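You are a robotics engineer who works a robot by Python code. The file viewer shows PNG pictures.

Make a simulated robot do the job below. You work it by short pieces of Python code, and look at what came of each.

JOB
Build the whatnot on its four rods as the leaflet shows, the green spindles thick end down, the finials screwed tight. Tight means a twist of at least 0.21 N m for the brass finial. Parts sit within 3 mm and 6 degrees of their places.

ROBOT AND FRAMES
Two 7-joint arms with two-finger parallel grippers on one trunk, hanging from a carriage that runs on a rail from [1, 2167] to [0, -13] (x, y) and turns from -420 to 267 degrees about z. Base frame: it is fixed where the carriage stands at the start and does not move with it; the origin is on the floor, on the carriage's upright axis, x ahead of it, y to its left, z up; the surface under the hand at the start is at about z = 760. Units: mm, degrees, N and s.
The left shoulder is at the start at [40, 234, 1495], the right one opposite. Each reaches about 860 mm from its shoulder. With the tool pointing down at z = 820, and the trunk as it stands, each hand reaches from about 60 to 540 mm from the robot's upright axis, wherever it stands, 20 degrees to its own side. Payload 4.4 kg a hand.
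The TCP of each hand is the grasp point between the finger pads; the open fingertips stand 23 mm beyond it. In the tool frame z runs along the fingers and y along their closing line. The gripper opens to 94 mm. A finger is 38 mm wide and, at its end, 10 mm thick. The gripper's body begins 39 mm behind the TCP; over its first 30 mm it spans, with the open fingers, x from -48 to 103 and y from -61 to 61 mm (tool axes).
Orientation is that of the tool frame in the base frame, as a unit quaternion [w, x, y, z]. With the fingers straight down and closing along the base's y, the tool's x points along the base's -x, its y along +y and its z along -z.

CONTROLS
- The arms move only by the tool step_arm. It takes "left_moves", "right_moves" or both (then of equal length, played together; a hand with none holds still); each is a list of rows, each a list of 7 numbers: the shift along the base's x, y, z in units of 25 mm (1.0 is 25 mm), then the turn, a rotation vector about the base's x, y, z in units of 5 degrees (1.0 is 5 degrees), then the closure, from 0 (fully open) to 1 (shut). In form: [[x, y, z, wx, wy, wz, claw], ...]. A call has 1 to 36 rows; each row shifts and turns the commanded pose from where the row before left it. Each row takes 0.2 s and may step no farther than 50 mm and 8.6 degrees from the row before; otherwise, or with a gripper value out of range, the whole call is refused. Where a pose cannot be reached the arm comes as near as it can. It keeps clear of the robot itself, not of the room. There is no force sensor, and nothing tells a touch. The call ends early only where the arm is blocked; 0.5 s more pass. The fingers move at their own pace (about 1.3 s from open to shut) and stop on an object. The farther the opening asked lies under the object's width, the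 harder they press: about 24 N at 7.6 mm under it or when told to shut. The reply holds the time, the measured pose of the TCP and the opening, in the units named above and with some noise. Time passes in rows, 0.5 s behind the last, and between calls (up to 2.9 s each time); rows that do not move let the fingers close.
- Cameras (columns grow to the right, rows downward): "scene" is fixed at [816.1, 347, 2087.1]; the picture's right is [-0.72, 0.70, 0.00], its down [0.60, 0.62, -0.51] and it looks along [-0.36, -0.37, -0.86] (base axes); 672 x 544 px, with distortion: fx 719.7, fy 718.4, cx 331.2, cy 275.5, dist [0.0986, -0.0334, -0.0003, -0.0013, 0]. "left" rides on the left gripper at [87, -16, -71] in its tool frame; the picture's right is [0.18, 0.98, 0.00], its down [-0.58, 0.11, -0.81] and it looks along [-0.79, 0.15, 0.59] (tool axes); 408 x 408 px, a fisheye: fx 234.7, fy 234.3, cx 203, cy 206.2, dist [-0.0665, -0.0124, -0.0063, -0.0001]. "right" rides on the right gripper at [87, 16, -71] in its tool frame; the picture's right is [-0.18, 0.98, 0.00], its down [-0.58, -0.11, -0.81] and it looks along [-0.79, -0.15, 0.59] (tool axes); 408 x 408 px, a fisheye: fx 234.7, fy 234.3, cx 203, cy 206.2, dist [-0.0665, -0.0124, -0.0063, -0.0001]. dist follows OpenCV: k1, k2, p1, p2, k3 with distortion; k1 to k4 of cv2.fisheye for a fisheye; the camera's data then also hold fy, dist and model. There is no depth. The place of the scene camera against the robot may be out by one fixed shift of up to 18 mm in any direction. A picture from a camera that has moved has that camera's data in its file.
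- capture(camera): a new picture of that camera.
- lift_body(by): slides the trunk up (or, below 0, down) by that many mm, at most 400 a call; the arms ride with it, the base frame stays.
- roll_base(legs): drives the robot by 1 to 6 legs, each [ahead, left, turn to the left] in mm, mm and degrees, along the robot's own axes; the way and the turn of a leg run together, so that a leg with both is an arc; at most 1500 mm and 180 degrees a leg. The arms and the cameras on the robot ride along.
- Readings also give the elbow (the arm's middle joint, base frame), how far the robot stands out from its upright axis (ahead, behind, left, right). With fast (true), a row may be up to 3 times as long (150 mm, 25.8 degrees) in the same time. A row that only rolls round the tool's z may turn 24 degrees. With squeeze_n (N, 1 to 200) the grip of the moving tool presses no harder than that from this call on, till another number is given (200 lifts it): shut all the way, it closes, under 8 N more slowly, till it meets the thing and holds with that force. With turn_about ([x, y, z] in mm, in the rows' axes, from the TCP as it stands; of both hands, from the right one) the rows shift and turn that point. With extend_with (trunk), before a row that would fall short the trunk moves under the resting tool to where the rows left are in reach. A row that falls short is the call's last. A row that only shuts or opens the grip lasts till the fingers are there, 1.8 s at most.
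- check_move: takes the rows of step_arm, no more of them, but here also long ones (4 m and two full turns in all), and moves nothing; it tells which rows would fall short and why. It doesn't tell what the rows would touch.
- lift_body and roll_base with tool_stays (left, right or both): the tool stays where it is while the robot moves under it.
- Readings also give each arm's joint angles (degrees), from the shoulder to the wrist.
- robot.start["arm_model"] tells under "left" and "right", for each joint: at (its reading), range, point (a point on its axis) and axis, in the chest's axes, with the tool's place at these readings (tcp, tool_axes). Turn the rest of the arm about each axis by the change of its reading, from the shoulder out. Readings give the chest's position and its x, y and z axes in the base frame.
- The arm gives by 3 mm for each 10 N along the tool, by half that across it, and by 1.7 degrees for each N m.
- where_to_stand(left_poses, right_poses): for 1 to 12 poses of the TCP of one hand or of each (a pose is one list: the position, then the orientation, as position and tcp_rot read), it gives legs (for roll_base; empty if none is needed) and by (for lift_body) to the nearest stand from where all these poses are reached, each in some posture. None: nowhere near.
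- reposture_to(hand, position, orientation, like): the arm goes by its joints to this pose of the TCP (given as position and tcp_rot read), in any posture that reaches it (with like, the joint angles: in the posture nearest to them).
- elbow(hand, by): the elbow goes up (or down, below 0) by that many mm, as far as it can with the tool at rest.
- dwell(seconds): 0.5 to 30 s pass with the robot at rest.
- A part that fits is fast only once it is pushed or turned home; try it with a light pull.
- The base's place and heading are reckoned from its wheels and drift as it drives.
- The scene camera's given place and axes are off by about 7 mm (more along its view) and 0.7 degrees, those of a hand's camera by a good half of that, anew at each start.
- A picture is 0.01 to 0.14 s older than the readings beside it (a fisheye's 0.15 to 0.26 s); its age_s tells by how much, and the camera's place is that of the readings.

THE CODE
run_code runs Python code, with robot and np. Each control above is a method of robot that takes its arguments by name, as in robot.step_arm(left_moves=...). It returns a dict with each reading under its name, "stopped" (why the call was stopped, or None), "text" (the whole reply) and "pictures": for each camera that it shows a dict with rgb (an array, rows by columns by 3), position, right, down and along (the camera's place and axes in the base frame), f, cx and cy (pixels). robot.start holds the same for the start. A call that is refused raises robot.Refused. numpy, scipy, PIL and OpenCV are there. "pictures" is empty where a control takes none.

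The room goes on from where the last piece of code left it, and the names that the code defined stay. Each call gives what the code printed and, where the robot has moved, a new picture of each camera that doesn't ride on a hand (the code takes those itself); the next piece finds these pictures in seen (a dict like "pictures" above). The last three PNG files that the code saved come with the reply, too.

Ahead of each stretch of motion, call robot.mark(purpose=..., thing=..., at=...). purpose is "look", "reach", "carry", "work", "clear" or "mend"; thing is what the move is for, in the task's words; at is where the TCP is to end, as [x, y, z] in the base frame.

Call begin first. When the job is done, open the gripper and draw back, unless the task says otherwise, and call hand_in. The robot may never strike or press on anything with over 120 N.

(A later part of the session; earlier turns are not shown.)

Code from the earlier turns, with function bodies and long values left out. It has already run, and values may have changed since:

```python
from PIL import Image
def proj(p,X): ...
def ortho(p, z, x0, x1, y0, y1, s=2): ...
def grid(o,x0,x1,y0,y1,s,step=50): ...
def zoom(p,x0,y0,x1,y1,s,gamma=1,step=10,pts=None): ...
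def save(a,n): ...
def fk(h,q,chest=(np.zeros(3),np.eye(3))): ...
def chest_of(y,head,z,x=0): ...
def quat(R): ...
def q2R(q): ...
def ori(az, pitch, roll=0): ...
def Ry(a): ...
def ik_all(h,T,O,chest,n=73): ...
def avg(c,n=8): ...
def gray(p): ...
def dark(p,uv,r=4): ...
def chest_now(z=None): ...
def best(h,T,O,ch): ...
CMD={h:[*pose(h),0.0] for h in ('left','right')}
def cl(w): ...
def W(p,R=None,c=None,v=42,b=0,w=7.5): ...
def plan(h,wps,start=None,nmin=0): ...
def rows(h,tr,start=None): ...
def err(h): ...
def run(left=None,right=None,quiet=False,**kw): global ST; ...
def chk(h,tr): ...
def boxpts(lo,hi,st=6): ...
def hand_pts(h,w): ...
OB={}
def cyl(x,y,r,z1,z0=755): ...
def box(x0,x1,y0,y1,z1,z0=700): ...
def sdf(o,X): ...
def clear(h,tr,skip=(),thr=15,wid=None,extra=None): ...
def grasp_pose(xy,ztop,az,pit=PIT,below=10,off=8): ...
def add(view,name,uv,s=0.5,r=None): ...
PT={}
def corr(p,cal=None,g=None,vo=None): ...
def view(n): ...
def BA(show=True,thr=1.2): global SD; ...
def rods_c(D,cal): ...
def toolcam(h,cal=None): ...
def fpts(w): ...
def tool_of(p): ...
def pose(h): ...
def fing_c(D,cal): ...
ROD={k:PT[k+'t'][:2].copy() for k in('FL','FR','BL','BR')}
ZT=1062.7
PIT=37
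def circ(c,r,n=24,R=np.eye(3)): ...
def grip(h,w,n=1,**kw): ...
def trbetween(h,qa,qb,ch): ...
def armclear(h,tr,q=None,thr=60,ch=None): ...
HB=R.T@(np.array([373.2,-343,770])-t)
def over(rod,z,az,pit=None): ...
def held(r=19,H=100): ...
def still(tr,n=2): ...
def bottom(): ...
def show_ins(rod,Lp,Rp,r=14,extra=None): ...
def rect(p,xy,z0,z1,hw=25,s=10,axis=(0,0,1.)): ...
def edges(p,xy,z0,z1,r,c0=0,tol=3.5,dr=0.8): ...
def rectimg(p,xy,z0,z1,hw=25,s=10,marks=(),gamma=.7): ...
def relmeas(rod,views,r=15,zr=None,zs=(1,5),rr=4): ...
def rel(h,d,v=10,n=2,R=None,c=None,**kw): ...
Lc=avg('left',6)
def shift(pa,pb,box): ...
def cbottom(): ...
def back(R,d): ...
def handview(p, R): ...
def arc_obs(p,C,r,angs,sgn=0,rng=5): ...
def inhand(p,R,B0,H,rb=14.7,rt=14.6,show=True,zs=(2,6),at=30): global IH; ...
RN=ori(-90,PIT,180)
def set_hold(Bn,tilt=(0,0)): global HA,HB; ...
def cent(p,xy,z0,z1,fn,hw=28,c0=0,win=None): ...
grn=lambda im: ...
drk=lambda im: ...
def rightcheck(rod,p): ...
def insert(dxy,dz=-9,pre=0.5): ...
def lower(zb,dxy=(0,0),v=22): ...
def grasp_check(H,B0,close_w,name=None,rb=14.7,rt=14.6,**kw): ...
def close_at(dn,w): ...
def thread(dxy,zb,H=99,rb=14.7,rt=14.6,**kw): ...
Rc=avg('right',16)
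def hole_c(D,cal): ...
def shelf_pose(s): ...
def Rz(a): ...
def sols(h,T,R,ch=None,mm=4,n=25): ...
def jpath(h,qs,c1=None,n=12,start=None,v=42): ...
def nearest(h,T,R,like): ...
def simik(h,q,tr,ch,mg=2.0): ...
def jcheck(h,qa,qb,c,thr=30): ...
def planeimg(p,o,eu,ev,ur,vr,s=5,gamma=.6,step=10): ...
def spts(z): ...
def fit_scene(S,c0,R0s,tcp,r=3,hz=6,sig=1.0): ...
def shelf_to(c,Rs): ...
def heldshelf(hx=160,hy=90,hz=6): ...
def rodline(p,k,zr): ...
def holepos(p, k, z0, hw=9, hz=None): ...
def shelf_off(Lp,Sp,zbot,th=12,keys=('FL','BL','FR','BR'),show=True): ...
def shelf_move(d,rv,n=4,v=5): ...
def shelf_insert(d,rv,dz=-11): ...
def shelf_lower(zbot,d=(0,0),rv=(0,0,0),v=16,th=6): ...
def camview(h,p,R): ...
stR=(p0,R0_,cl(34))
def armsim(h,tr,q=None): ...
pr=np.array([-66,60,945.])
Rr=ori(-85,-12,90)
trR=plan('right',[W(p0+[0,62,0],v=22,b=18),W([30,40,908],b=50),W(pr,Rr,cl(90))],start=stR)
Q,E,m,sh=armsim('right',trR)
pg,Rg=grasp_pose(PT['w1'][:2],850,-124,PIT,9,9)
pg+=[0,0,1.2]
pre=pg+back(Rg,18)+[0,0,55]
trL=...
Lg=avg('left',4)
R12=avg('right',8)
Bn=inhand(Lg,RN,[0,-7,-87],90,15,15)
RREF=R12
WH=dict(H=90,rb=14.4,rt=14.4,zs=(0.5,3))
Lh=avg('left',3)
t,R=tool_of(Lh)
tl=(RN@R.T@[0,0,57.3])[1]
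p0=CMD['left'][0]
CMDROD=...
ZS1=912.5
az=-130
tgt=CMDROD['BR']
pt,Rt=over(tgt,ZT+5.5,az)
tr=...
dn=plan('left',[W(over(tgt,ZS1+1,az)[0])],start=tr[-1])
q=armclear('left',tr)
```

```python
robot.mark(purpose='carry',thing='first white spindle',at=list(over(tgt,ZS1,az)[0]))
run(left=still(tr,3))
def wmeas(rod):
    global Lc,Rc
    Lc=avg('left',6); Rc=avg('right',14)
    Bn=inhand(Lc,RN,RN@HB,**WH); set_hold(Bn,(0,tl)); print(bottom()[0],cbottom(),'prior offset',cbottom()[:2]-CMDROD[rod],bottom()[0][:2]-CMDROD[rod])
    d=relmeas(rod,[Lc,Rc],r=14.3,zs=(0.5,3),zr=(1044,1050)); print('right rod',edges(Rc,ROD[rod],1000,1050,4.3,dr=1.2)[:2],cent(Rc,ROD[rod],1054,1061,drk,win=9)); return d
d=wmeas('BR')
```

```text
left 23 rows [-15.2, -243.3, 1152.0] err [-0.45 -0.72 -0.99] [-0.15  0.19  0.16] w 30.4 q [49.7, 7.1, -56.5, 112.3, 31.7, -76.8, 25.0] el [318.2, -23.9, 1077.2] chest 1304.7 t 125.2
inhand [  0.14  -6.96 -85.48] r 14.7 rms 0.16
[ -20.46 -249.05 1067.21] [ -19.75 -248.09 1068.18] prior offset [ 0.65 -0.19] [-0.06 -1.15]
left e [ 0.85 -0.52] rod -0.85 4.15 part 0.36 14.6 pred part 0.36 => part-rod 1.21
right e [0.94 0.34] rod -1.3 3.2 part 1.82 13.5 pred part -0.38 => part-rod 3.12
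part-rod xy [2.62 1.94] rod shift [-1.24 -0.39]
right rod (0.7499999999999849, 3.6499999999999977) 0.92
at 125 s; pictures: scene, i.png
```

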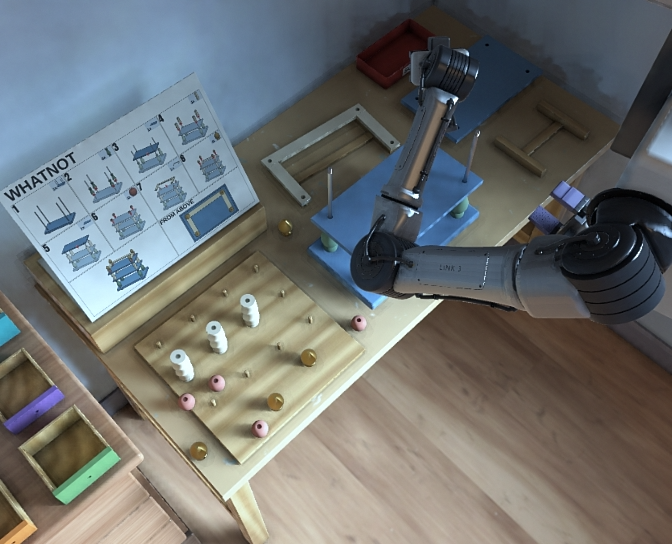

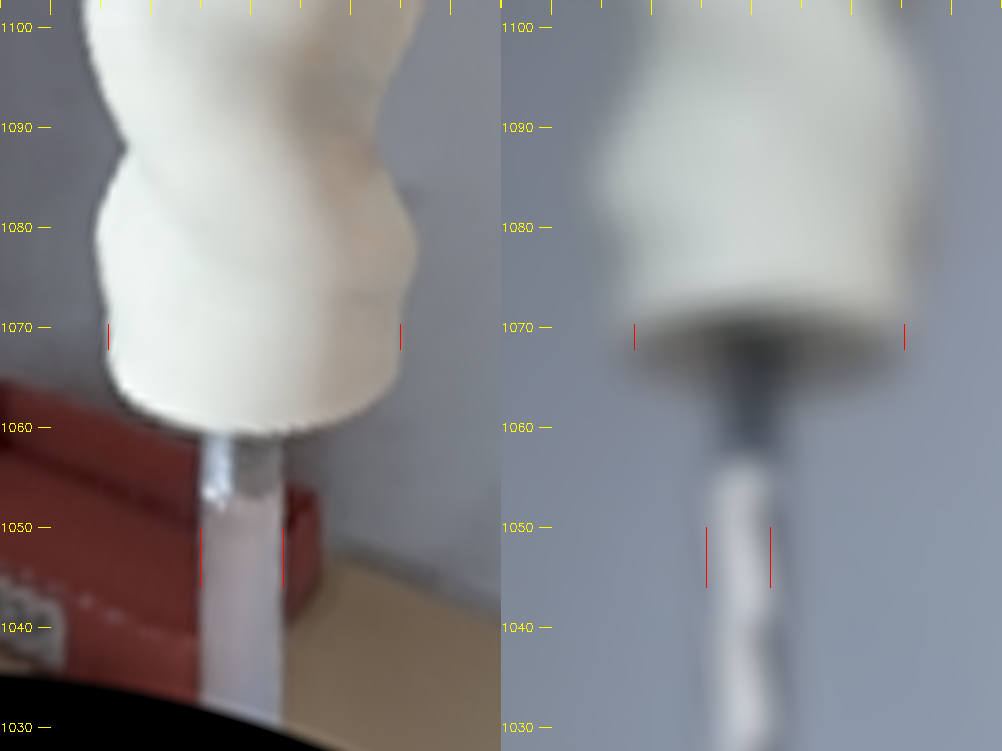

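```python
def thread(dxy,zb,dz=-10,**kw):
    B0=RN@HB; insert(dxy,dz)
    Ld=avg('left',3); Bn=inhand(Ld,RN,B0,**kw); b=bottom()[0]; print('bottom',b,cbottom(),'slip',Bn-B0)
    if np.abs(Bn-B0).max()>0.9 or b[2]>cbottom()[2]+1.5: print('NOT IN'); save(IH,'i.png'); return False
    lower(zb,v=18); Le=avg('left',3); print(bottom()[0]); inhand(Le,RN,B0,**kw); save(zoom(Le,100,0,330,240,3),'i.png')
    return True
ok=thread([-1.05,0.35],ZS1+2.5,**WH)
OB['wBR']=cyl(*ROD['BR'],17,1003,912)
p0,R0_,_=CMD['left']; st=(p0,R0_,cl(56))
pg,Rg=grasp_pose(PT['w2'][:2]+[-0.5,0],860,-62,PIT,9,9); pg+=[0,0,1.2]; pre=pg+back(Rg,18)+[0,0,55]
tr=plan('left',[W(p0+back(R0_,45)+[0,0,10],v=25,b=20),W([135,-85,1030],ori(-118,PIT,180),b=60),W([295,-35,1000],ori(-98,PIT,180),b=60),W(pre+back(Rg,40)+[0,0,25],ori(-68,PIT,180),b=40),W(pre,Rg,v=30,b=12),W(pg+back(Rg,4)+[0,0,22],v=20,b=10),W(pg,v=12)],start=st)
print(len(tr)); armclear('left',tr); clear('left',[st]+tr,thr=22)
```

```text
left 6 rows [-15.2, -242.3, 1142.5] err [ 0.06 -0.25 -1.1 ] [-0.12  0.15  0.14] w 30.4 q [48.8, 7.3, -57.1, 112.0, 30.9, -75.8, 24.8] el [321.1, -23.2, 1072.1] chest 1304.7 t 126.7
inhand [  0.09  -6.95 -85.49] r 14.7 rms 0.18
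bottom [ -20.96 -248.18 1057.1 ] [ -20.8  -247.74 1058.18] slip [-0.05  0.01 -0.  ]
left 12 rows [-16.6, -244.0, 998.1] err [-1.85 -1.83 -2.13] [-0.17  0.15  0.13] w 29.3 q [36.8, 10.2, -62.6, 102.5, 21.8, -57.8, 20.5] el [324.5, 41.1, 1013.7] chest 1304.7 t 129.2
[ -22.87 -249.83  912.9 ]
inhand [  0.02  -6.48 -81.95] r 14.6 rms 0.23
22
  short 7 [ 1. -6. -6.]
  short 8 [  2. -10. -10.]
  short 9 [  2.  -9. -10.]
arm: {('FL', 'fore'): (35, 0), ('FR', 'fore'): (57, 0)} margins [ 84.  35.   8.   2. 142.  46.  45.] end q [  74.   43. -128.   88.   -0.  -52.  127.] elbow [ 529.   47. 1205.]
clear: {('wBR', 'fing'): (10.2, 0), ('BR', 'box'): (13.7, 0), ('FL', 'fing'): (12.7, 8), ('w2', 'fing'): (10.3, 19)}
at 129 s; pictures: scene, i.png
```

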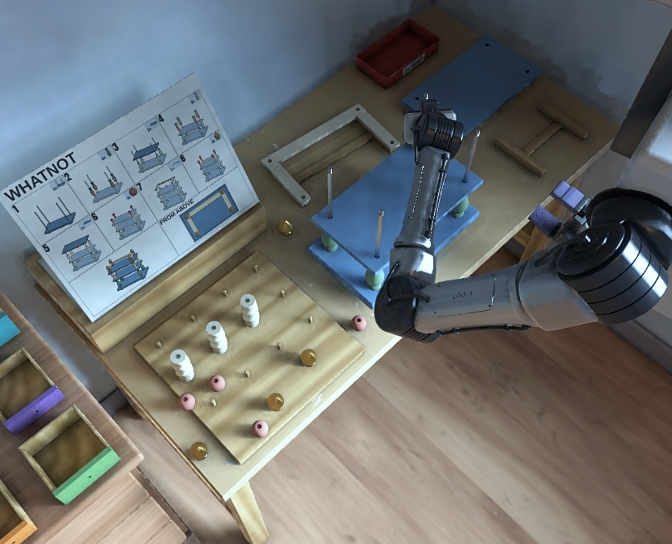

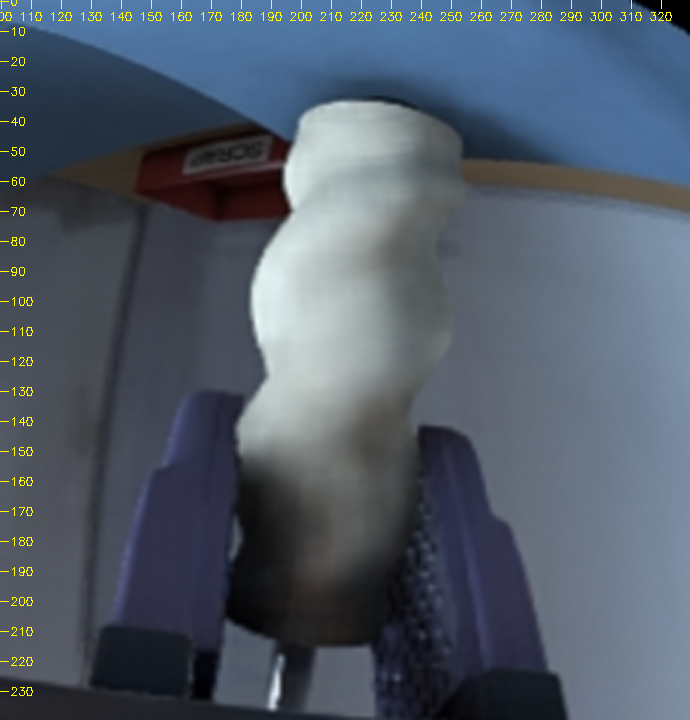

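```python
def pick_tail(pg,Rg,h=55): return [W(pg+back(Rg,18)+[0,0,h],Rg,v=30,b=12),W(pg+back(Rg,4)+[0,0,22],v=20,b=10),W(pg,v=12)]
for azg in (-62,-112):
    pg,Rg=grasp_pose(PT['w2'][:2]+[-0.5,0],860,azg,PIT,9,9); pg+=[0,0,1.2]; pre=pg+back(Rg,18)+[0,0,55]
    tr=plan('left',[W(p0+back(R0_,45)+[0,0,4],v=25,b=20),W([135,-82,962],ori(-120,PIT,180),b=60),W([295,-30,945],ori(-108,PIT,180),b=60),W(pre+back(Rg,40)+[0,0,22],ori(azg*.8-20,PIT,180),b=40)]+pick_tail(pg,Rg),start=st)
    print(azg,len(tr)); armclear('left',tr); clear('left',[st]+tr,thr=22)
```

```text
-62 22
arm: {('FL', 'fore'): (35, 0), ('FR', 'fore'): (57, 0)} margins [ 63.  35.  84.   8. 142.  54. 112.] end q [ 16.  35. -33.  88.  -6. -49.  60.] elbow [ 460.  194. 1010.]
clear: {('wBR', 'fing'): (10.2, 0), ('BR', 'box'): (13.7, 0), ('shelf1', 'fing'): (15.1, 8), ('FL', 'fing'): (15.5, 8), ('w2', 'fing'): (10.3, 19)}
-112 22
arm: {('FL', 'fore'): (35, 0), ('FR', 'fore'): (57, 0)} margins [ 64.  35.  45.   8.  53.  54. 123.] end q [ 41.  54. -73.  77. 111. -11. -49.] elbow [ 551.  160. 1125.]
clear: {('wBR', 'fing'): (10.2, 0), ('BR', 'box'): (13.7, 0), ('shelf1', 'fing'): (15.0, 8), ('FL', 'fing'): (16.1, 8), ('w2', 'fing'): (10.5, 19), ('w3', 'fing'): (19.7, 22), ('w3', 'rail'): (16.8, 22)}
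at 129 s; pictures: none, as the robot has not moved
```

```python
azg=-62; pg,Rg=grasp_pose(PT['w2'][:2]+[-0.5,0],860,azg,PIT,9,9); pg+=[0,0,1.2]; pre=pg+back(Rg,18)+[0,0,55]
tr=plan('left',[W(p0+back(R0_,45)+[0,0,4],v=25,b=20),W([135,-76,965],ori(-120,PIT,180),b=60),W([295,-26,947],ori(-108,PIT,180),b=60),W(pre+back(Rg,40)+[0,0,22],ori(-70,PIT,180),b=40)]+pick_tail(pg,Rg),start=st)
def release(name,p,w=56,**kw):
    robot.mark(purpose='clear',thing=name,at=list(p)); grip('left',w)
    Lr=avg('left',3); Bn=inhand(Lr,RN,RN@HB+[0,0,-1],**kw); t,R=tool_of(Lr); print('rest',t+R@RN.T@Bn)
def rodcheck():
    Rq=avg('right',6); print('rods moved px',[shift(RREF,Rq,b) for b in ((168,45,200,63),(140,82,175,101),(198,145,220,161),(186,192,215,208))])
release('first white spindle',p0+back(R0_,45),**WH)
robot.mark(purpose='reach',thing='second white spindle',at=list(pg))
run(left=still(tr,3)); rodcheck()
Lg=avg('left',4); Bn=inhand(Lg,RN,[0,-7,-86],**WH); t,R=tool_of(Lg); print('part at',t+R@RN.T@Bn); save(IH,'i.png')
```

```text
left 1 rows [-16.3, -243.0, 997.6] err [-1.5  -0.63 -0.93] [-0.18  0.13  0.05] w 56.3 q [36.7, 10.3, -62.6, 102.7, 21.8, -57.8, 20.5] el [326.5, 42.5, 1015.5] chest 1304.7 t 130.0
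inhand [  0.05  -7.72 -86.52] r 14.7 rms 0.22
rest [ -23.05 -249.18  913.06]
left 25 rows [463.9, -238.7, 854.4] err [-1.52 -1.18 -4.14] [0.04 0.04 0.05] w 56.3 q [16.3, 34.9, -32.9, 87.5, -6.0, -48.8, 60.2] el [457.7, 191.6, 1009.3] chest 1305.4 t 135.1
rods moved px [(array([-0.03,  0.09], dtype=float32), 0.99), (array([ 0.43, -0.03], dtype=float32), 0.84), (array([0.04, 0.15], dtype=float32), 0.92), (array([-0.25,  0.07], dtype=float32), 0.9)]
inhand [  2.42  -7.96 -84.24] r 14.05 rms 0.21
part at [ 469.79 -245.11  769.23]
at 135 s; pictures: scene, i.png
```

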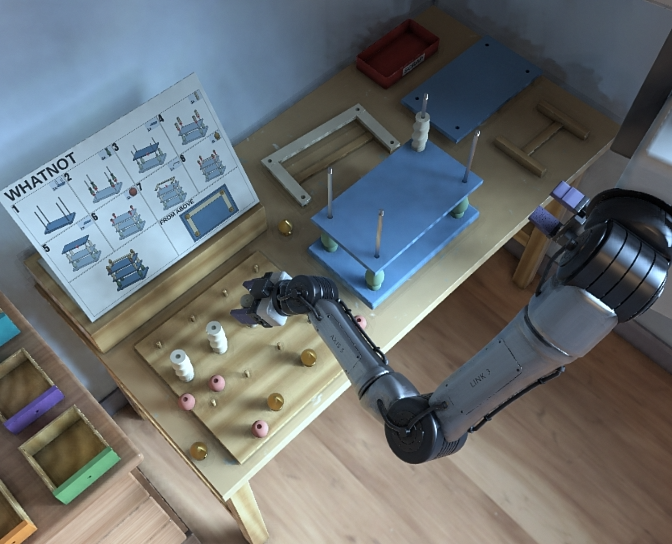

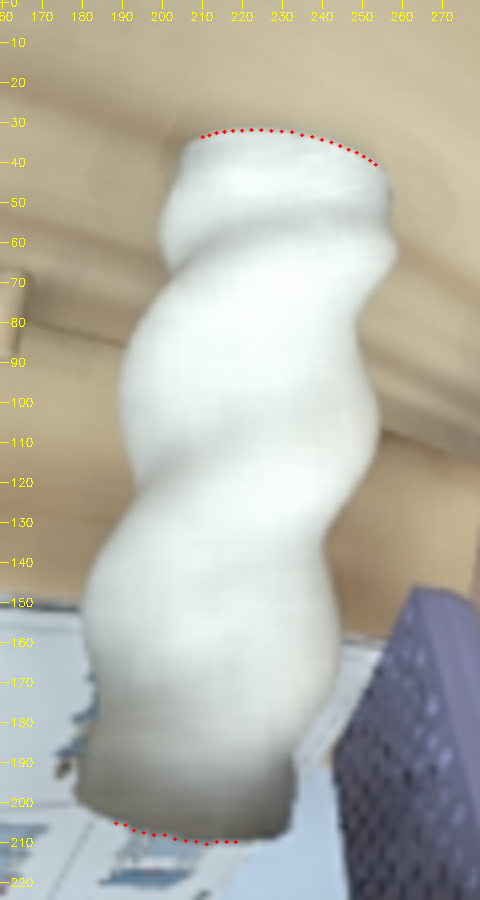

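```python
def take_white(name,Bn):
    global tl
    close_at([Bn[0]*.95,0,0],20)
    Lh=avg('left',3); t,R=tool_of(Lh); tl=(RN@R.T@[0,0,57.3])[1]
    set_hold(inhand(Lh,RN,Bn*[0,1,1],**WH),(0,tl)); OB.pop(name)
take_white('w2',Bn); p0=CMD['left'][0]
az=-130; tgt=CMDROD['BL']; pt,Rt=over(tgt,ZT+5.5,az)
tr=plan('left',[W(p0+[0,0,24],v=10),W(p0+[-4,0,115],v=35,b=45),W(pt+[75,5,24],ori(-116,PIT,180),b=45),W(pt+[6,0,15],Rt,v=30,b=10),W(pt,v=10)])
dn=plan('left',[W(over(tgt,ZS1+1,az)[0])],start=tr[-1])
print(len(tr)); q=armclear('left',tr); armclear('left',dn,q); clear('left',tr,wid=30,extra=held(17,90),thr=20); clear('left',dn,wid=56,thr=25)
def mind(h,tr,skip=(),wid=None,extra=None):
    m=1e9
    for p,R,c in tr:
        hp=hand_pts(h,round(max(94*(1-c),wid or 0))); hp.update(extra or {})
        for k,Pn in hp.items():
            X=Pn@R.T+p
            for n,o in OB.items():
                if n not in skip and (n,k) not in skip: m=min(m,sdf(o,X).min())
    Q,E,mg,sh=armsim(h,tr); ok=(m>5) and not sh and (h=='left' or E[:,0].min()>-420); print('gate',round(m,1),sh,E[:,0].min().round(),ok); assert ok
mind('left',tr,skip=[('board','part'),('table','part')],wid=30,extra=held(17,90))
robot.mark(purpose='carry',thing='second white spindle',at=list(over(tgt,ZS1,az)[0]))
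run(left=still(tr,3)); d=wmeas('BL')
```

```text
left 2 rows [468.4, -238.6, 854.8] err [-0.22 -1.55 -2.57] [0.07 0.04 0.07] w 29.9 q [16.2, 35.2, -32.8, 87.5, -5.8, -48.6, 60.1] el [458.8, 194.5, 1008.7] chest 1305.4 t 136.2
inhand [  0.18  -8.16 -84.81] r 14.05 rms 0.19
17
arm: {} margins [ 82.  59. 103.  24.  99.  51. 112.] end q [ 47.  43. -44. 117.  63. -62.   5.] elbow [ 518.   90. 1126.]
arm: {('FL', 'fore'): (50, 4)} margins [ 99.  64.  98.  27. 102.  55. 167.] end q [ 33.  41. -49. 108.  56. -45.  -5.] elbow [ 498.  133. 1068.]
clear: {('board', 'part'): (6.8, 0), ('table', 'part'): (17.8, 0), ('BL', 'part'): (12.9, 16)}
clear: {('BL', 'fing'): (23.1, 4), ('BL', 'rail'): (22.5, 3), ('BL', 'box'): (12.6, 4)}
gate 12.9 False 461.0 True
left 20 rows [242.2, -244.6, 1151.5] err [-0.52 -2.87 -0.94] [ 0.01  0.05 -0.05] w 29.7 q [47.0, 42.5, -43.4, 116.9, 63.3, -62.0, 4.6] el [516.3, 89.7, 1123.6] chest 1305.6 t 140.3
inhand [  0.13  -8.14 -84.82] r 14.65 rms 0.16
[ 237.67 -251.6  1067.26] [ 238.27 -248.75 1068.19] prior offset [-0.03  0.05] [-0.63 -2.8 ]
left e [ 0.85 -0.53] rod -0.05 3.95 part 0.04 14.15 pred part 0.04 => part-rod 0.09
right e [0.68 0.73] rod -1.9 3.5 part -3.14 14.35 pred part -3.69 => part-rod -1.24
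part-rod xy [-0.6  -1.14] rod shift [-1.06 -1.61]
right rod (-2.0000000000000053, 3.4999999999999982) -2.76
at 140 s; pictures: scene, i.png
```

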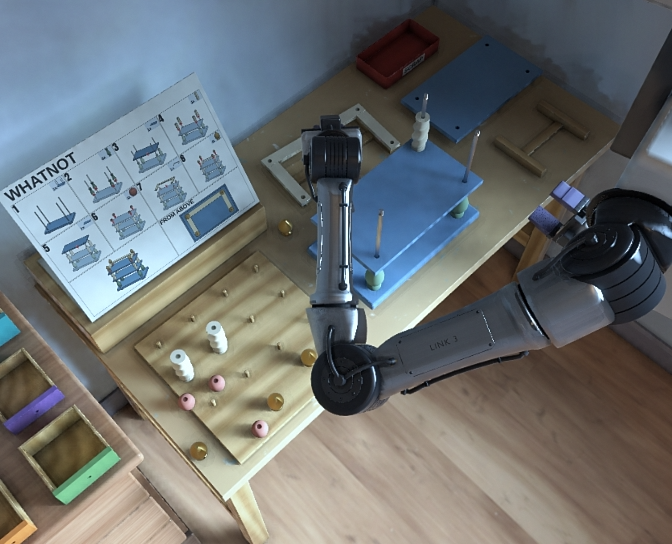

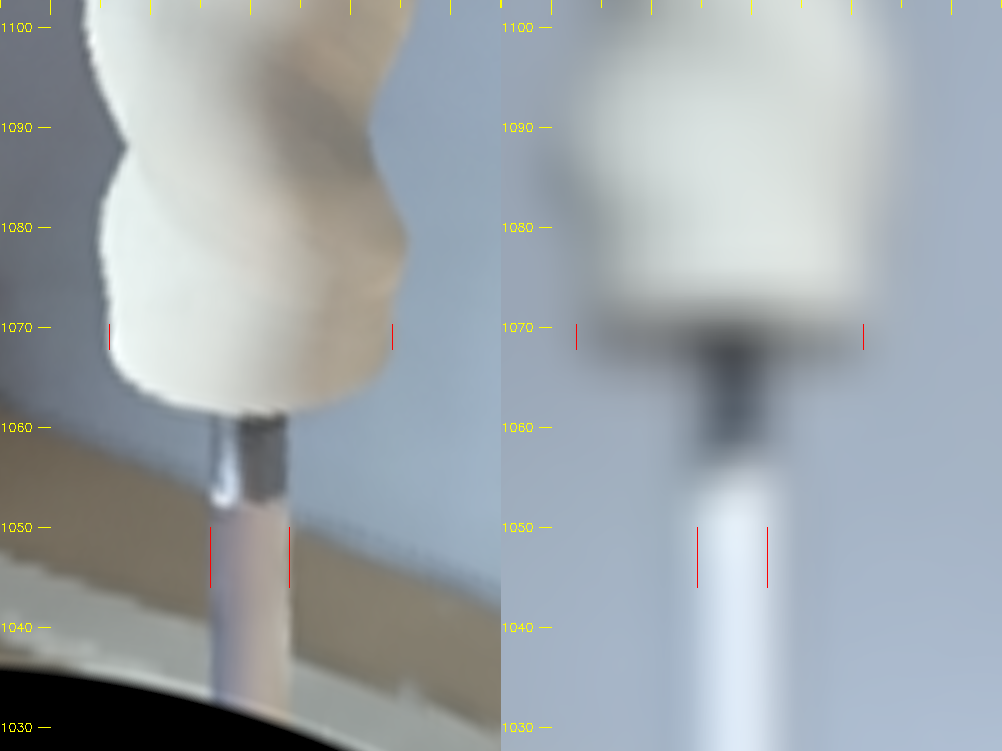

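```python
ok=thread([0.2,0.5],ZS1+2.5,**WH); assert ok
OB['wBL']=cyl(*ROD['BL'],17,1003,912)
p0,R0_,_=CMD['left']; st=(p0,R0_,cl(56))
pg,Rg=grasp_pose(PT['w3'][:2]+[0.5,0],860,-76,PIT,9,9); pg+=[0,0,2.5]; pre=pg+back(Rg,18)+[0,0,55]
tr=plan('left',[W(p0+back(R0_,50)+[0,0,6],v=25,b=20),W([380,-185,985],ori(-108,PIT,180),b=60),W(pre+back(Rg,20)+[-20,0,20],ori(-80,PIT,180),b=30)]+pick_tail(pg,Rg),start=st)
print(len(tr)); armclear('left',tr); clear('left',[st]+tr,thr=20); mind('left',tr)
release('second white spindle',p0+back(R0_,50),**WH)
robot.mark(purpose='reach',thing='third white spindle',at=list(pg))
run(left=still(tr,3)); rodcheck()
Lg=avg('left',4); Bn=inhand(Lg,RN,[0,-7,-86],**WH); t,R=tool_of(Lg); print('part at',t+R@RN.T@Bn); save(IH,'i.png')
```

```text
left 6 rows [244.5, -242.2, 1141.0] err [ 0.22 -2.15 -1.6 ] [ 0.11  0.15 -0.11] w 29.6 q [45.8, 42.7, -43.7, 117.0, 62.6, -60.9, 4.3] el [515.5, 93.8, 1118.3] chest 1305.6 t 141.6
inhand [  0.13  -8.14 -84.82] r 14.7 rms 0.18
bottom [ 238.46 -250.23 1056.59] [ 238.47 -248.25 1058.19] slip [-0.  0.  0.]
left 12 rows [244.2, -244.3, 997.4] err [-0.7  -2.27 -1.82] [0.04 0.04 0.02] w 29.1 q [33.2, 41.0, -48.3, 107.5, 56.2, -45.5, -5.8] el [497.8, 135.2, 1069.4] chest 1305.6 t 144.1
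[ 237.72 -250.46  913.18]
inhand [ -0.14  -7.71 -81.57] r 14.7 rms 0.36
15
arm: {('FL', 'fore'): (57, 0)} margins [ 76.  64.  99.  29. 106.  70. 142.] end q [ 17.  41. -26.  78.  24. -29.  26.] elbow [ 491.  204. 1035.]
clear: {('wBL', 'fing'): (9.9, 0), ('BL', 'box'): (13.5, 0), ('w3', 'fing'): (10.5, 13)}
gate 9.9 False 491.0 True
left 1 rows [245.2, -242.1, 996.4] err [ 2.78 -0.95 -0.78] [-0.05  0.02 -0.05] w 56.4 q [33.1, 41.1, -48.3, 107.5, 56.2, -45.5, -5.8] el [498.3, 133.4, 1066.2] chest 1305.6 t 145.1
inhand [ -0.01  -8.91 -85.72] r 14.7 rms 0.16
rest [ 240.61 -249.77  913.32]
left 18 rows [553.9, -239.3, 856.2] err [ 0.96  0.08 -2.08] [-0.27  0.3   0.05] w 56.4 q [16.5, 40.6, -25.2, 77.0, 24.8, -28.8, 24.6] el [491.7, 200.7, 1030.8] chest 1305.6 t 148.8
rods moved px [(array([0.04, 0.04], dtype=float32), 0.99), (array([ 0.39, -0.06], dtype=float32), 0.87), (array([0.02, 0.16], dtype=float32), 0.92), (array([-0.33,  0.07], dtype=float32), 0.86)]
inhand [  1.02  -6.72 -86.83] r 14.6 rms 0.24
part at [ 555.78 -243.98  770.03]
at 149 s; pictures: scene, i.png
```

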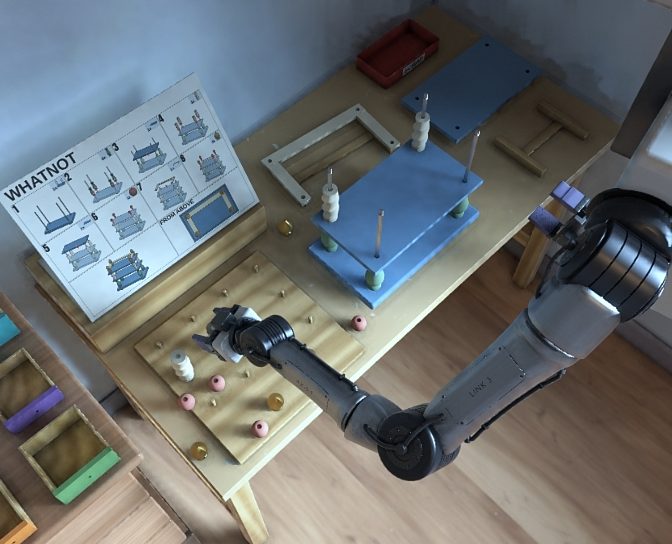

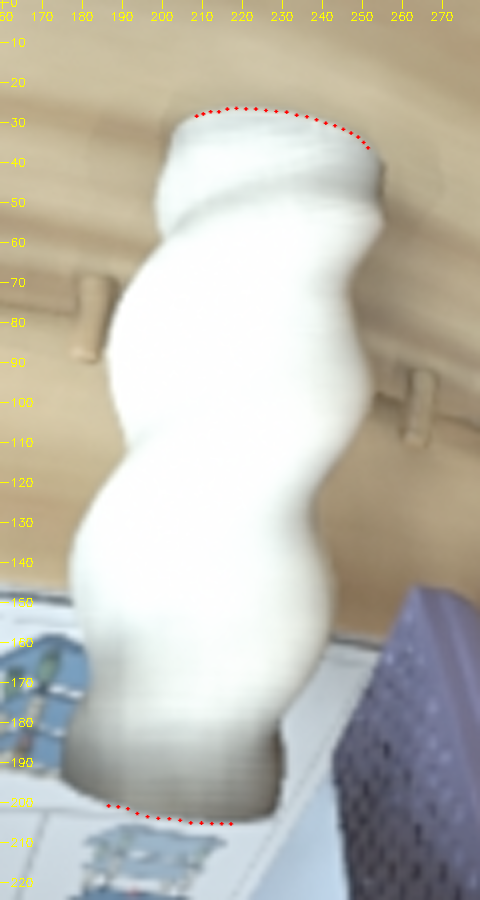

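```python
ZS1=913
take_white('w3',Bn); p0=CMD['left'][0]
az=-127; tgt=CMDROD['FR']; pt,Rt=over(tgt,ZT+5.5,az)
tr=plan('left',[W(p0+[0,0,24],v=10),W(p0+[-4,-3,105],v=35,b=45),W([330,-255,pt[2]+26],ori(-104,PIT,180),b=90),W(pt+[16,-8,20],Rt,b=18),W(pt,v=12)])
dn=plan('left',[W(over(tgt,ZS1+1,az)[0])],start=tr[-1])
print(len(tr)); q=armclear('left',tr); armclear('left',dn,q); clear('left',tr,wid=30,extra=held(17,90),thr=20); clear('left',dn,wid=56,thr=25)
XR=np.vstack(list(hand_pts('right',90).values()))@CMD['right'][1].T+CMD['right'][0]
from scipy.spatial import cKDTree
print('hand to hand',min(cKDTree(XR).query(np.vstack(list(hand_pts('left',56).values()))@R.T+p)[0].min() for p,R,c in dn))
mind('left',tr,skip=[('board','part'),('table','part')],wid=30,extra=held(17,90))
robot.mark(purpose='carry',thing='third white spindle',at=list(over(tgt,ZS1,az)[0]))
run(left=still(tr,3)); d=wmeas('FR')
```

```text
left 2 rows [554.0, -239.3, 856.3] err [ 0.12 -0.05 -2.09] [-0.25  0.28  0.05] w 30.4 q [16.5, 40.6, -25.2, 77.0, 24.8, -28.8, 24.6] el [491.7, 200.7, 1030.8] chest 1305.6 t 149.7
inhand [  0.54  -6.93 -86.78] r 14.6 rms 0.19
24
arm: {} margins [ 82.  31.  84.   7. 120.  20. 133.] end q [ 44.   8. -63. 135.  21. -94.  39.] elbow [ 315.    2. 1047.]
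arm: {} margins [ 97.  32.  74.  10. 145.  24. 133.] end q [ 31.  17. -73. 124.   6. -70.  37.] elbow [355.  89. 994.]
clear: {('board', 'part'): (6.0, 0), ('table', 'part'): (17.0, 0), ('FR', 'part'): (13.2, 23)}
clear: {('FR', 'fing'): (23.1, 4), ('FR', 'rail'): (22.1, 4), ('FR', 'box'): (13.0, 4)}
hand to hand 84.24027932114545
gate 13.2 False 315.0 True
left 27 rows [-16.9, -112.9, 1153.4] err [ 0.25 -1.68 -1.94] [-0.07  0.41  0.19] w 30.0 q [44.2, 7.9, -63.7, 135.0, 20.5, -93.4, 39.4] el [315.6, 3.5, 1042.3] chest 1305.7 t 155.2
inhand [  0.11  -6.77 -86.85] r 14.85 rms 0.18
[ -21.8  -120.17 1066.22] [ -21.45 -118.37 1068.13] prior offset [-0.25  0.38] [-0.6  -1.42]
left e [ 0.88 -0.47] rod -0.2 4.0 part -0.41 14.5 pred part -0.41 => part-rod -0.21
right e [0.87 0.49] rod 0.8 3.2 part 0.04 13.5 pred part -2.26 => part-rod -0.76
part-rod xy [-0.55 -0.58] rod shift [0.33 1.04]
right rod (0.7999999999999847, 3.0999999999999996) -0.21
at 155 s; pictures: scene, i.png
```

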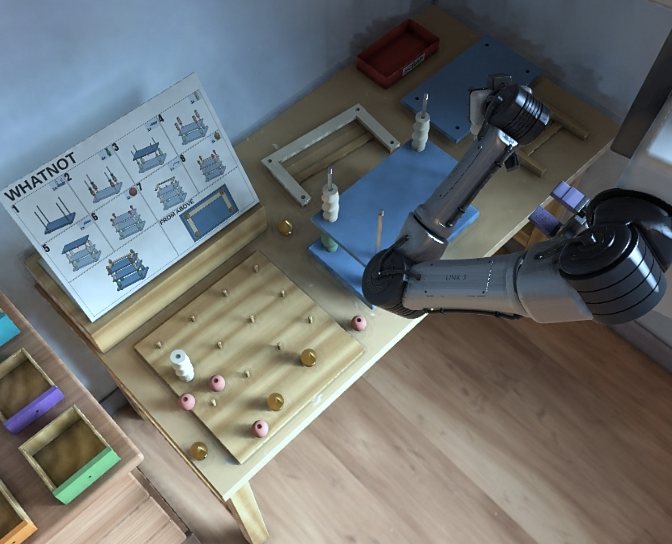

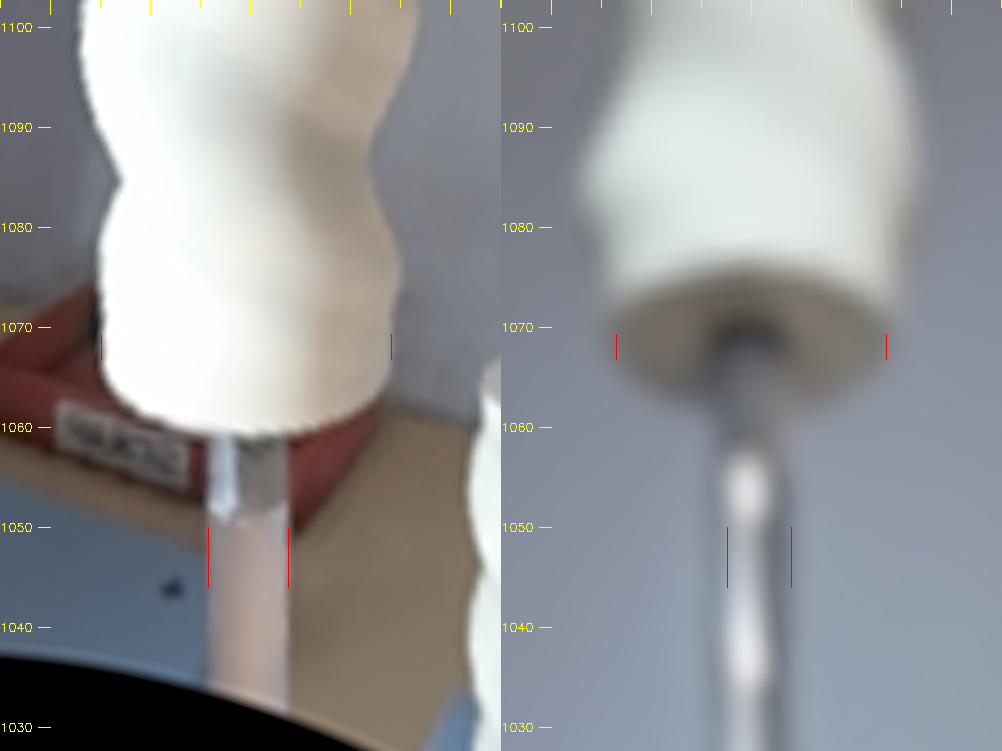

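```python
ok=thread([0.25,0.05],ZS1+2.5,**WH); assert ok
OB['wFR']=cyl(*ROD['FR'],17,1003,912)
p0,R0_,_=CMD['left']; st=(p0,R0_,cl(56))
pg,Rg=grasp_pose(PT['w4'][:2]+[0.8,0],860,-74,PIT,9,9); pg+=[0,0,2.5]; pre=pg+back(Rg,18)+[0,0,55]
tr=plan('left',[W(p0+back(R0_,45)+[0,0,-3],v=25,b=20),W([225,-35,950],ori(-112,PIT,180),b=50),W([330,-42,945],ori(-98,PIT,180),b=45),W(pre+back(Rg,40)+[-20,0,20],ori(-78,PIT,180),b=40)]+pick_tail(pg,Rg),start=st)
print(len(tr)); armclear('left',tr); clear('left',[st]+tr,thr=20); mind('left',tr)
release('third white spindle',p0+back(R0_,45),**WH)
robot.mark(purpose='reach',thing='fourth white spindle',at=list(pg))
run(left=still(tr,3)); rodcheck()
Lg=avg('left',4); Bn=inhand(Lg,RN,[0,-7,-86],**WH); t,R=tool_of(Lg); print('part at',t+R@RN.T@Bn); save(IH,'i.png')
```

```text
left 6 rows [-16.5, -114.8, 1142.9] err [-0.79 -0.61 -0.93] [-0.12  0.43  0.18] w 30.0 q [43.2, 8.6, -64.5, 134.7, 19.4, -91.9, 39.1] el [322.7, 10.6, 1041.0] chest 1305.7 t 156.5
inhand [  0.16  -6.77 -86.85] r 14.85 rms 0.2
bottom [ -22.63 -119.12 1057.24] [ -21.2  -118.32 1058.13] slip [ 0.05  0.01 -0.  ]
left 12 rows [-16.8, -114.4, 1001.3] err [-1.07 -1.03 -1.31] [0.02 0.46 0.13] w 30.2 q [30.6, 16.7, -73.3, 124.2, 5.5, -69.4, 37.7] el [357.7, 89.9, 996.1] chest 1305.8 t 159.2
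[ -22.95 -119.33  914.23]
inhand [  0.36  -6.1  -86.83] r 14.7 rms 0.69
24
arm: {} margins [ 72.  41.  73.   6. 137.  45. 100.] end q [ 38.  53. -63.  63.  27. -13.  50.] elbow [ 548.  165. 1120.]
clear: {('wFR', 'fing'): (10.2, 0), ('FR', 'box'): (13.9, 0), ('w4', 'fing'): (10.0, 22)}
gate 10.0 False 363.0 True
left 1 rows [-16.8, -114.4, 1001.3] err [-1.08 -1.02 -1.3 ] [0.01 0.47 0.12] w 55.9 q [30.6, 16.7, -73.3, 124.2, 5.5, -69.3, 37.7] el [357.7, 89.9, 996.1] chest 1305.8 t 160.2
inhand [  0.31  -5.73 -89.4 ] r 14.7 rms 0.18
rest [ -22.22 -118.62  911.68]
left 27 rows [635.9, -239.3, 857.6] err [-0.93 -0.88 -1.74] [-0.19  0.3   0.27] w 55.9 q [36.8, 53.2, -61.6, 63.5, 26.5, -13.2, 49.9] el [550.5, 165.4, 1116.0] chest 1303.8 t 165.7
rods moved px [(array([-0.16, -0.12], dtype=float32), 0.97), (array([ 0.1 , -0.07], dtype=float32), 0.97), (array([0.02, 0.08], dtype=float32), 0.99), (array([ 0.21, -0.01], dtype=float32), 0.9)]
inhand [  2.97 -10.   -87.73] r 14.5 rms 1.16
part at [ 641.74 -247.48  769.45]
at 166 s; pictures: scene, i.png
```

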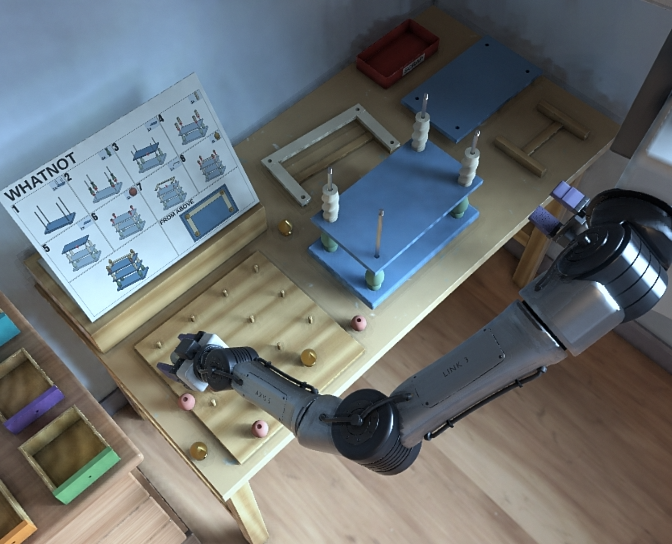

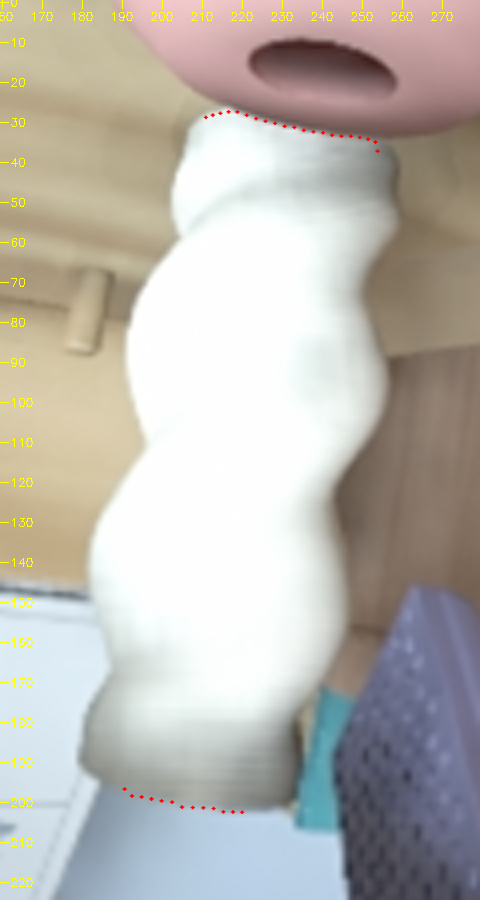

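```python
close_at([2.8,0,0],20); t,R=pose('left'); tl=(RN@R.T@[0,0,57.3])[1]; set_hold(np.array([0.1,-7,-88.]),(0,tl)); OB.pop('w4')
p0=CMD['left'][0]; az=-142; tgt=CMDROD['FL']; pt,Rt=over(tgt,ZT+7,az)
tr=plan('left',[W(p0+[0,0,24],v=10),W(p0+[-4,-3,100],v=35,b=45),W([400,-200,pt[2]+24],ori(-115,PIT,180),b=90),W(pt+[14,-8,20],Rt,b=18),W(pt,v=12)])
dn=plan('left',[W(over(tgt,ZS1+1,az)[0])],start=tr[-1])
print(len(tr)); q=armclear('left',tr); armclear('left',dn,q); clear('left',tr,wid=30,extra=held(17,90),thr=20); clear('left',dn,wid=56,thr=25)
mind('left',tr,skip=[('board','part'),('table','part')],wid=30,extra=held(17,90))
robot.mark(purpose='carry',thing='fourth white spindle',at=list(over(tgt,ZS1,az)[0]))
run(left=still(tr,3)); d=wmeas('FL')
```

```text
left 2 rows [638.7, -238.6, 855.5] err [-1.71 -2.19 -2.73] [-0.15  0.21  0.13] w 29.8 q [37.2, 53.3, -62.4, 62.8, 27.3, -12.5, 49.5] el [549.0, 164.9, 1117.8] chest 1303.8 t 166.8
20
arm: {} margins [102.  73.  75.   7.  81.  74. 123.] end q [ 65.  68. -72. 137.  76. -40.   5.] elbow [ 597.  176. 1242.]
arm: {} margins [107.  80.  66.   8.  91.  77. 167.] end q [ 49.  63. -81. 126.  58. -26.   1.] elbow [ 581.  180. 1178.]
clear: {('board', 'part'): (4.6, 0), ('table', 'part'): (15.6, 0), ('FL', 'part'): (14.1, 19)}
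clear: {('FL', 'fing'): (23.1, 1), ('FL', 'rail'): (22.9, 4), ('FL', 'box'): (14.2, 4)}
gate 14.1 False 552.0 True
left 23 rows [244.7, -115.7, 1155.2] err [-0.04 -2.28 -1.69] [ 0.12 -0.06  0.  ] w 29.8 q [67.1, 67.4, -74.4, 136.3, 75.8, -39.4, 5.3] el [596.6, 172.9, 1246.8] chest 1303.5 t 171.5
inhand [  0.41  -7.05 -87.42] r 14.8 rms 0.51
[ 239.41 -120.17 1068.58] [ 239.35 -118.08 1070.28] prior offset [ 0.15 -0.28] [ 0.21 -2.37]
left e [ 0.72 -0.69] rod -0.7 4.0 part 1.08 14.6 pred part 1.03 => part-rod 1.78
right e [0.51 0.86] rod 0.15 3.95 part -2.78 13.5 pred part -1.68 => part-rod -2.93
part-rod xy [-0.52 -3.1 ] rod shift [-0.51  0.48]
right rod (-0.70000000000001, 3.0999999999999996) -2.48
at 172 s; pictures: scene, i.png
```

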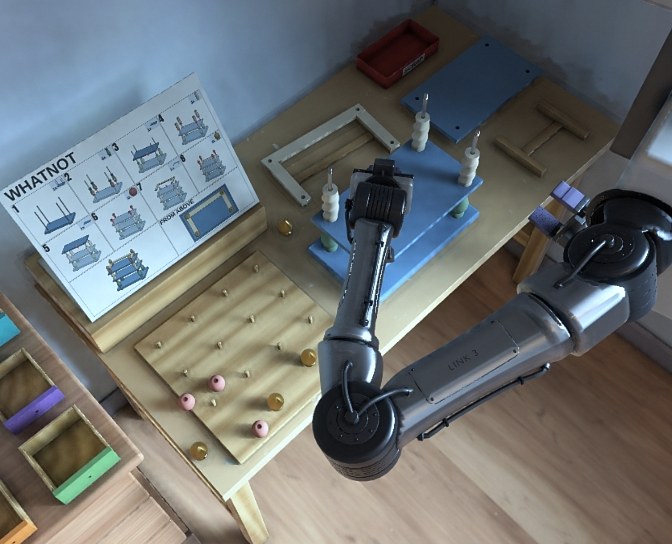

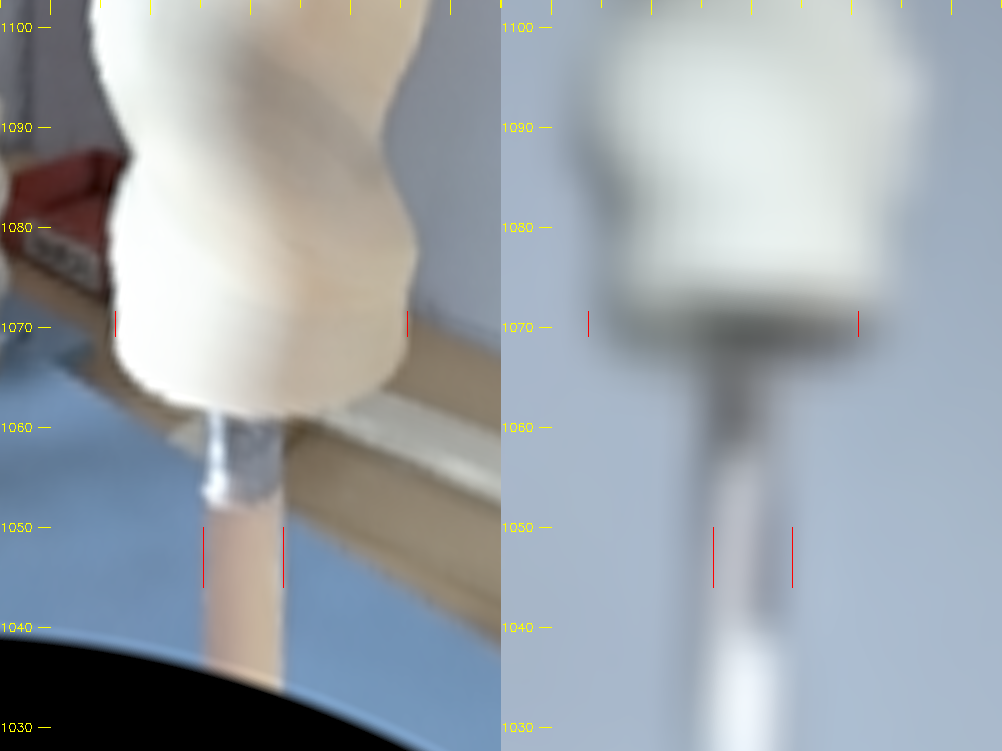

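```python
rel('left',[-1.1,1.4,-3],v=5,n=2); d=wmeas('FL')
```

```text
left 3 rows [243.3, -114.0, 1152.6] err [ 0.62 -0.66 -1.83] [ 0.08  0.09 -0.  ] w 29.8 q [66.7, 67.4, -74.5, 136.6, 74.8, -39.2, 6.0] el [596.8, 172.7, 1244.6] chest 1303.5 t 172.2
inhand [  0.41  -7.05 -87.42] r 14.8 rms 0.51
[ 238.74 -117.21 1065.45] [ 238.25 -116.68 1067.28] prior offset [-0.95  1.12] [-0.46  0.59]
left e [ 0.73 -0.68] rod -0.95 4.05 part -1.55 14.85 pred part -1.5 => part-rod -0.6
right e [0.51 0.86] rod 0.05 3.95 part -1.02 13.5 pred part 0.53 => part-rod -1.07
part-rod xy [-1.27 -0.49] rod shift [-0.8   0.54]
right rod (-0.70000000000001, 3.0999999999999996) -2.18
at 172 s; pictures: scene, i.png
```

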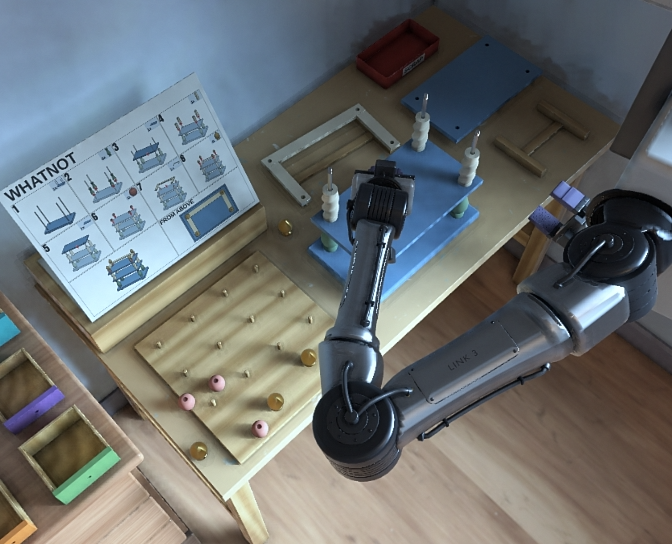

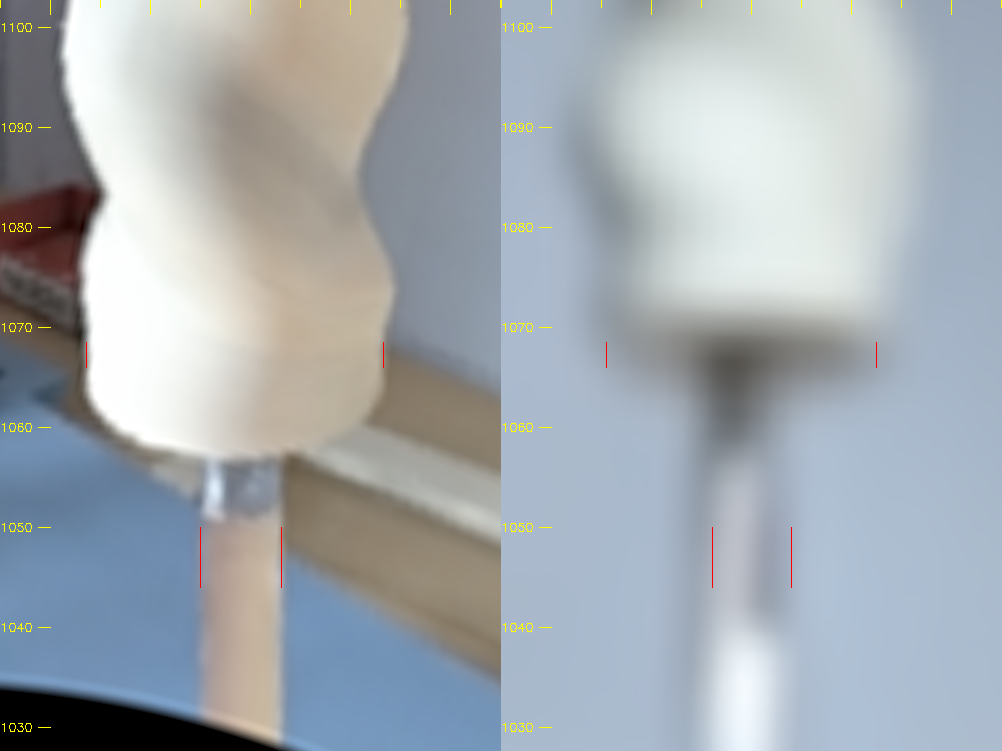

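```python
ok=thread([0.3,-0.4],ZS1+2.5,**WH); assert ok
OB['wFL']=cyl(*ROD['FL'],17,1003,912)
Sx=avg('scene',10); b=(-560,-130,-480,10)
Image.fromarray(grid(255*(np.clip(ortho(corr(Sx),783.5,*b,3),0,255)/255)**.6,*b,3,step=20)).save('top.png')
sols('right',*CMD['right'][:2],n=37)
```

```text
left 6 rows [244.5, -114.3, 1142.0] err [-0.25 -1.66 -2.82] [ 0.1  -0.04 -0.08] w 29.8 q [65.4, 67.2, -75.1, 136.2, 73.4, -38.3, 5.7] el [597.3, 175.9, 1237.4] chest 1303.5 t 173.7
inhand [  0.42  -7.08 -87.41] r 14.8 rms 0.38
bottom [ 238.35 -118.58 1054.45] [ 238.55 -117.08 1057.28] slip [ 0.   -0.03  0.02]
left 12 rows [244.7, -114.5, 1001.2] err [-0.31 -3.48 -1.59] [ 0.06 -0.05  0.03] w 29.7 q [49.4, 62.7, -81.1, 125.7, 57.8, -25.8, 1.4] el [581.4, 179.5, 1176.8] chest 1303.5 t 176.3
[ 238.32 -120.47  913.9 ]
inhand [  0.22  -7.43 -87.39] r 14.7 rms 0.85
    [   7   31 -102  117 -101 -108    1] [-377   95  969] 6
    [  -2   32  -91  117 -104  -99    3] [-392  141  970] 15
    [ -12   31  -80  117 -109  -91    6] [-399  189  974] 24
    [ -21   29  -70  117 -113  -82    9] [-399  238  981] 26
    [ -29   26  -60  117 -118  -74   13] [-390  285  990] 26
    [ -36   22  -51  117 -124  -66   18] [-373  329 1002] 26
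    [ -42   16  -43  117 -131  -59   24] [-350  369 1017] 23
    [ -47   10  -36  117 -140  -53   32] [-320  404 1032] 18
    [ -52    3  -29  117 -151  -48   41] [-284  433 1049] 13
    [ -29   26  -60  117   62   74 -167] [-390  285  990] 4
    [ -36   22  -51  117   56   66 -162] [-373  329 1002] 9
    [ -42   16  -43  117   49   59 -156] [-350  369 1017] 15
    [ -47   10  -36  117   40   53 -148] [-320  404 1032] 18
    [ -52    3  -29  117   29   48 -139] [-284  433 1049] 14
    [ -55   -4  -23  117   17   44 -127] [-244  454 1066] 10
    [ -58  -11  -18  117    3   43 -114] [-200  468 1084] 8
at 176 s; pictures: scene, i.png, top.png
```

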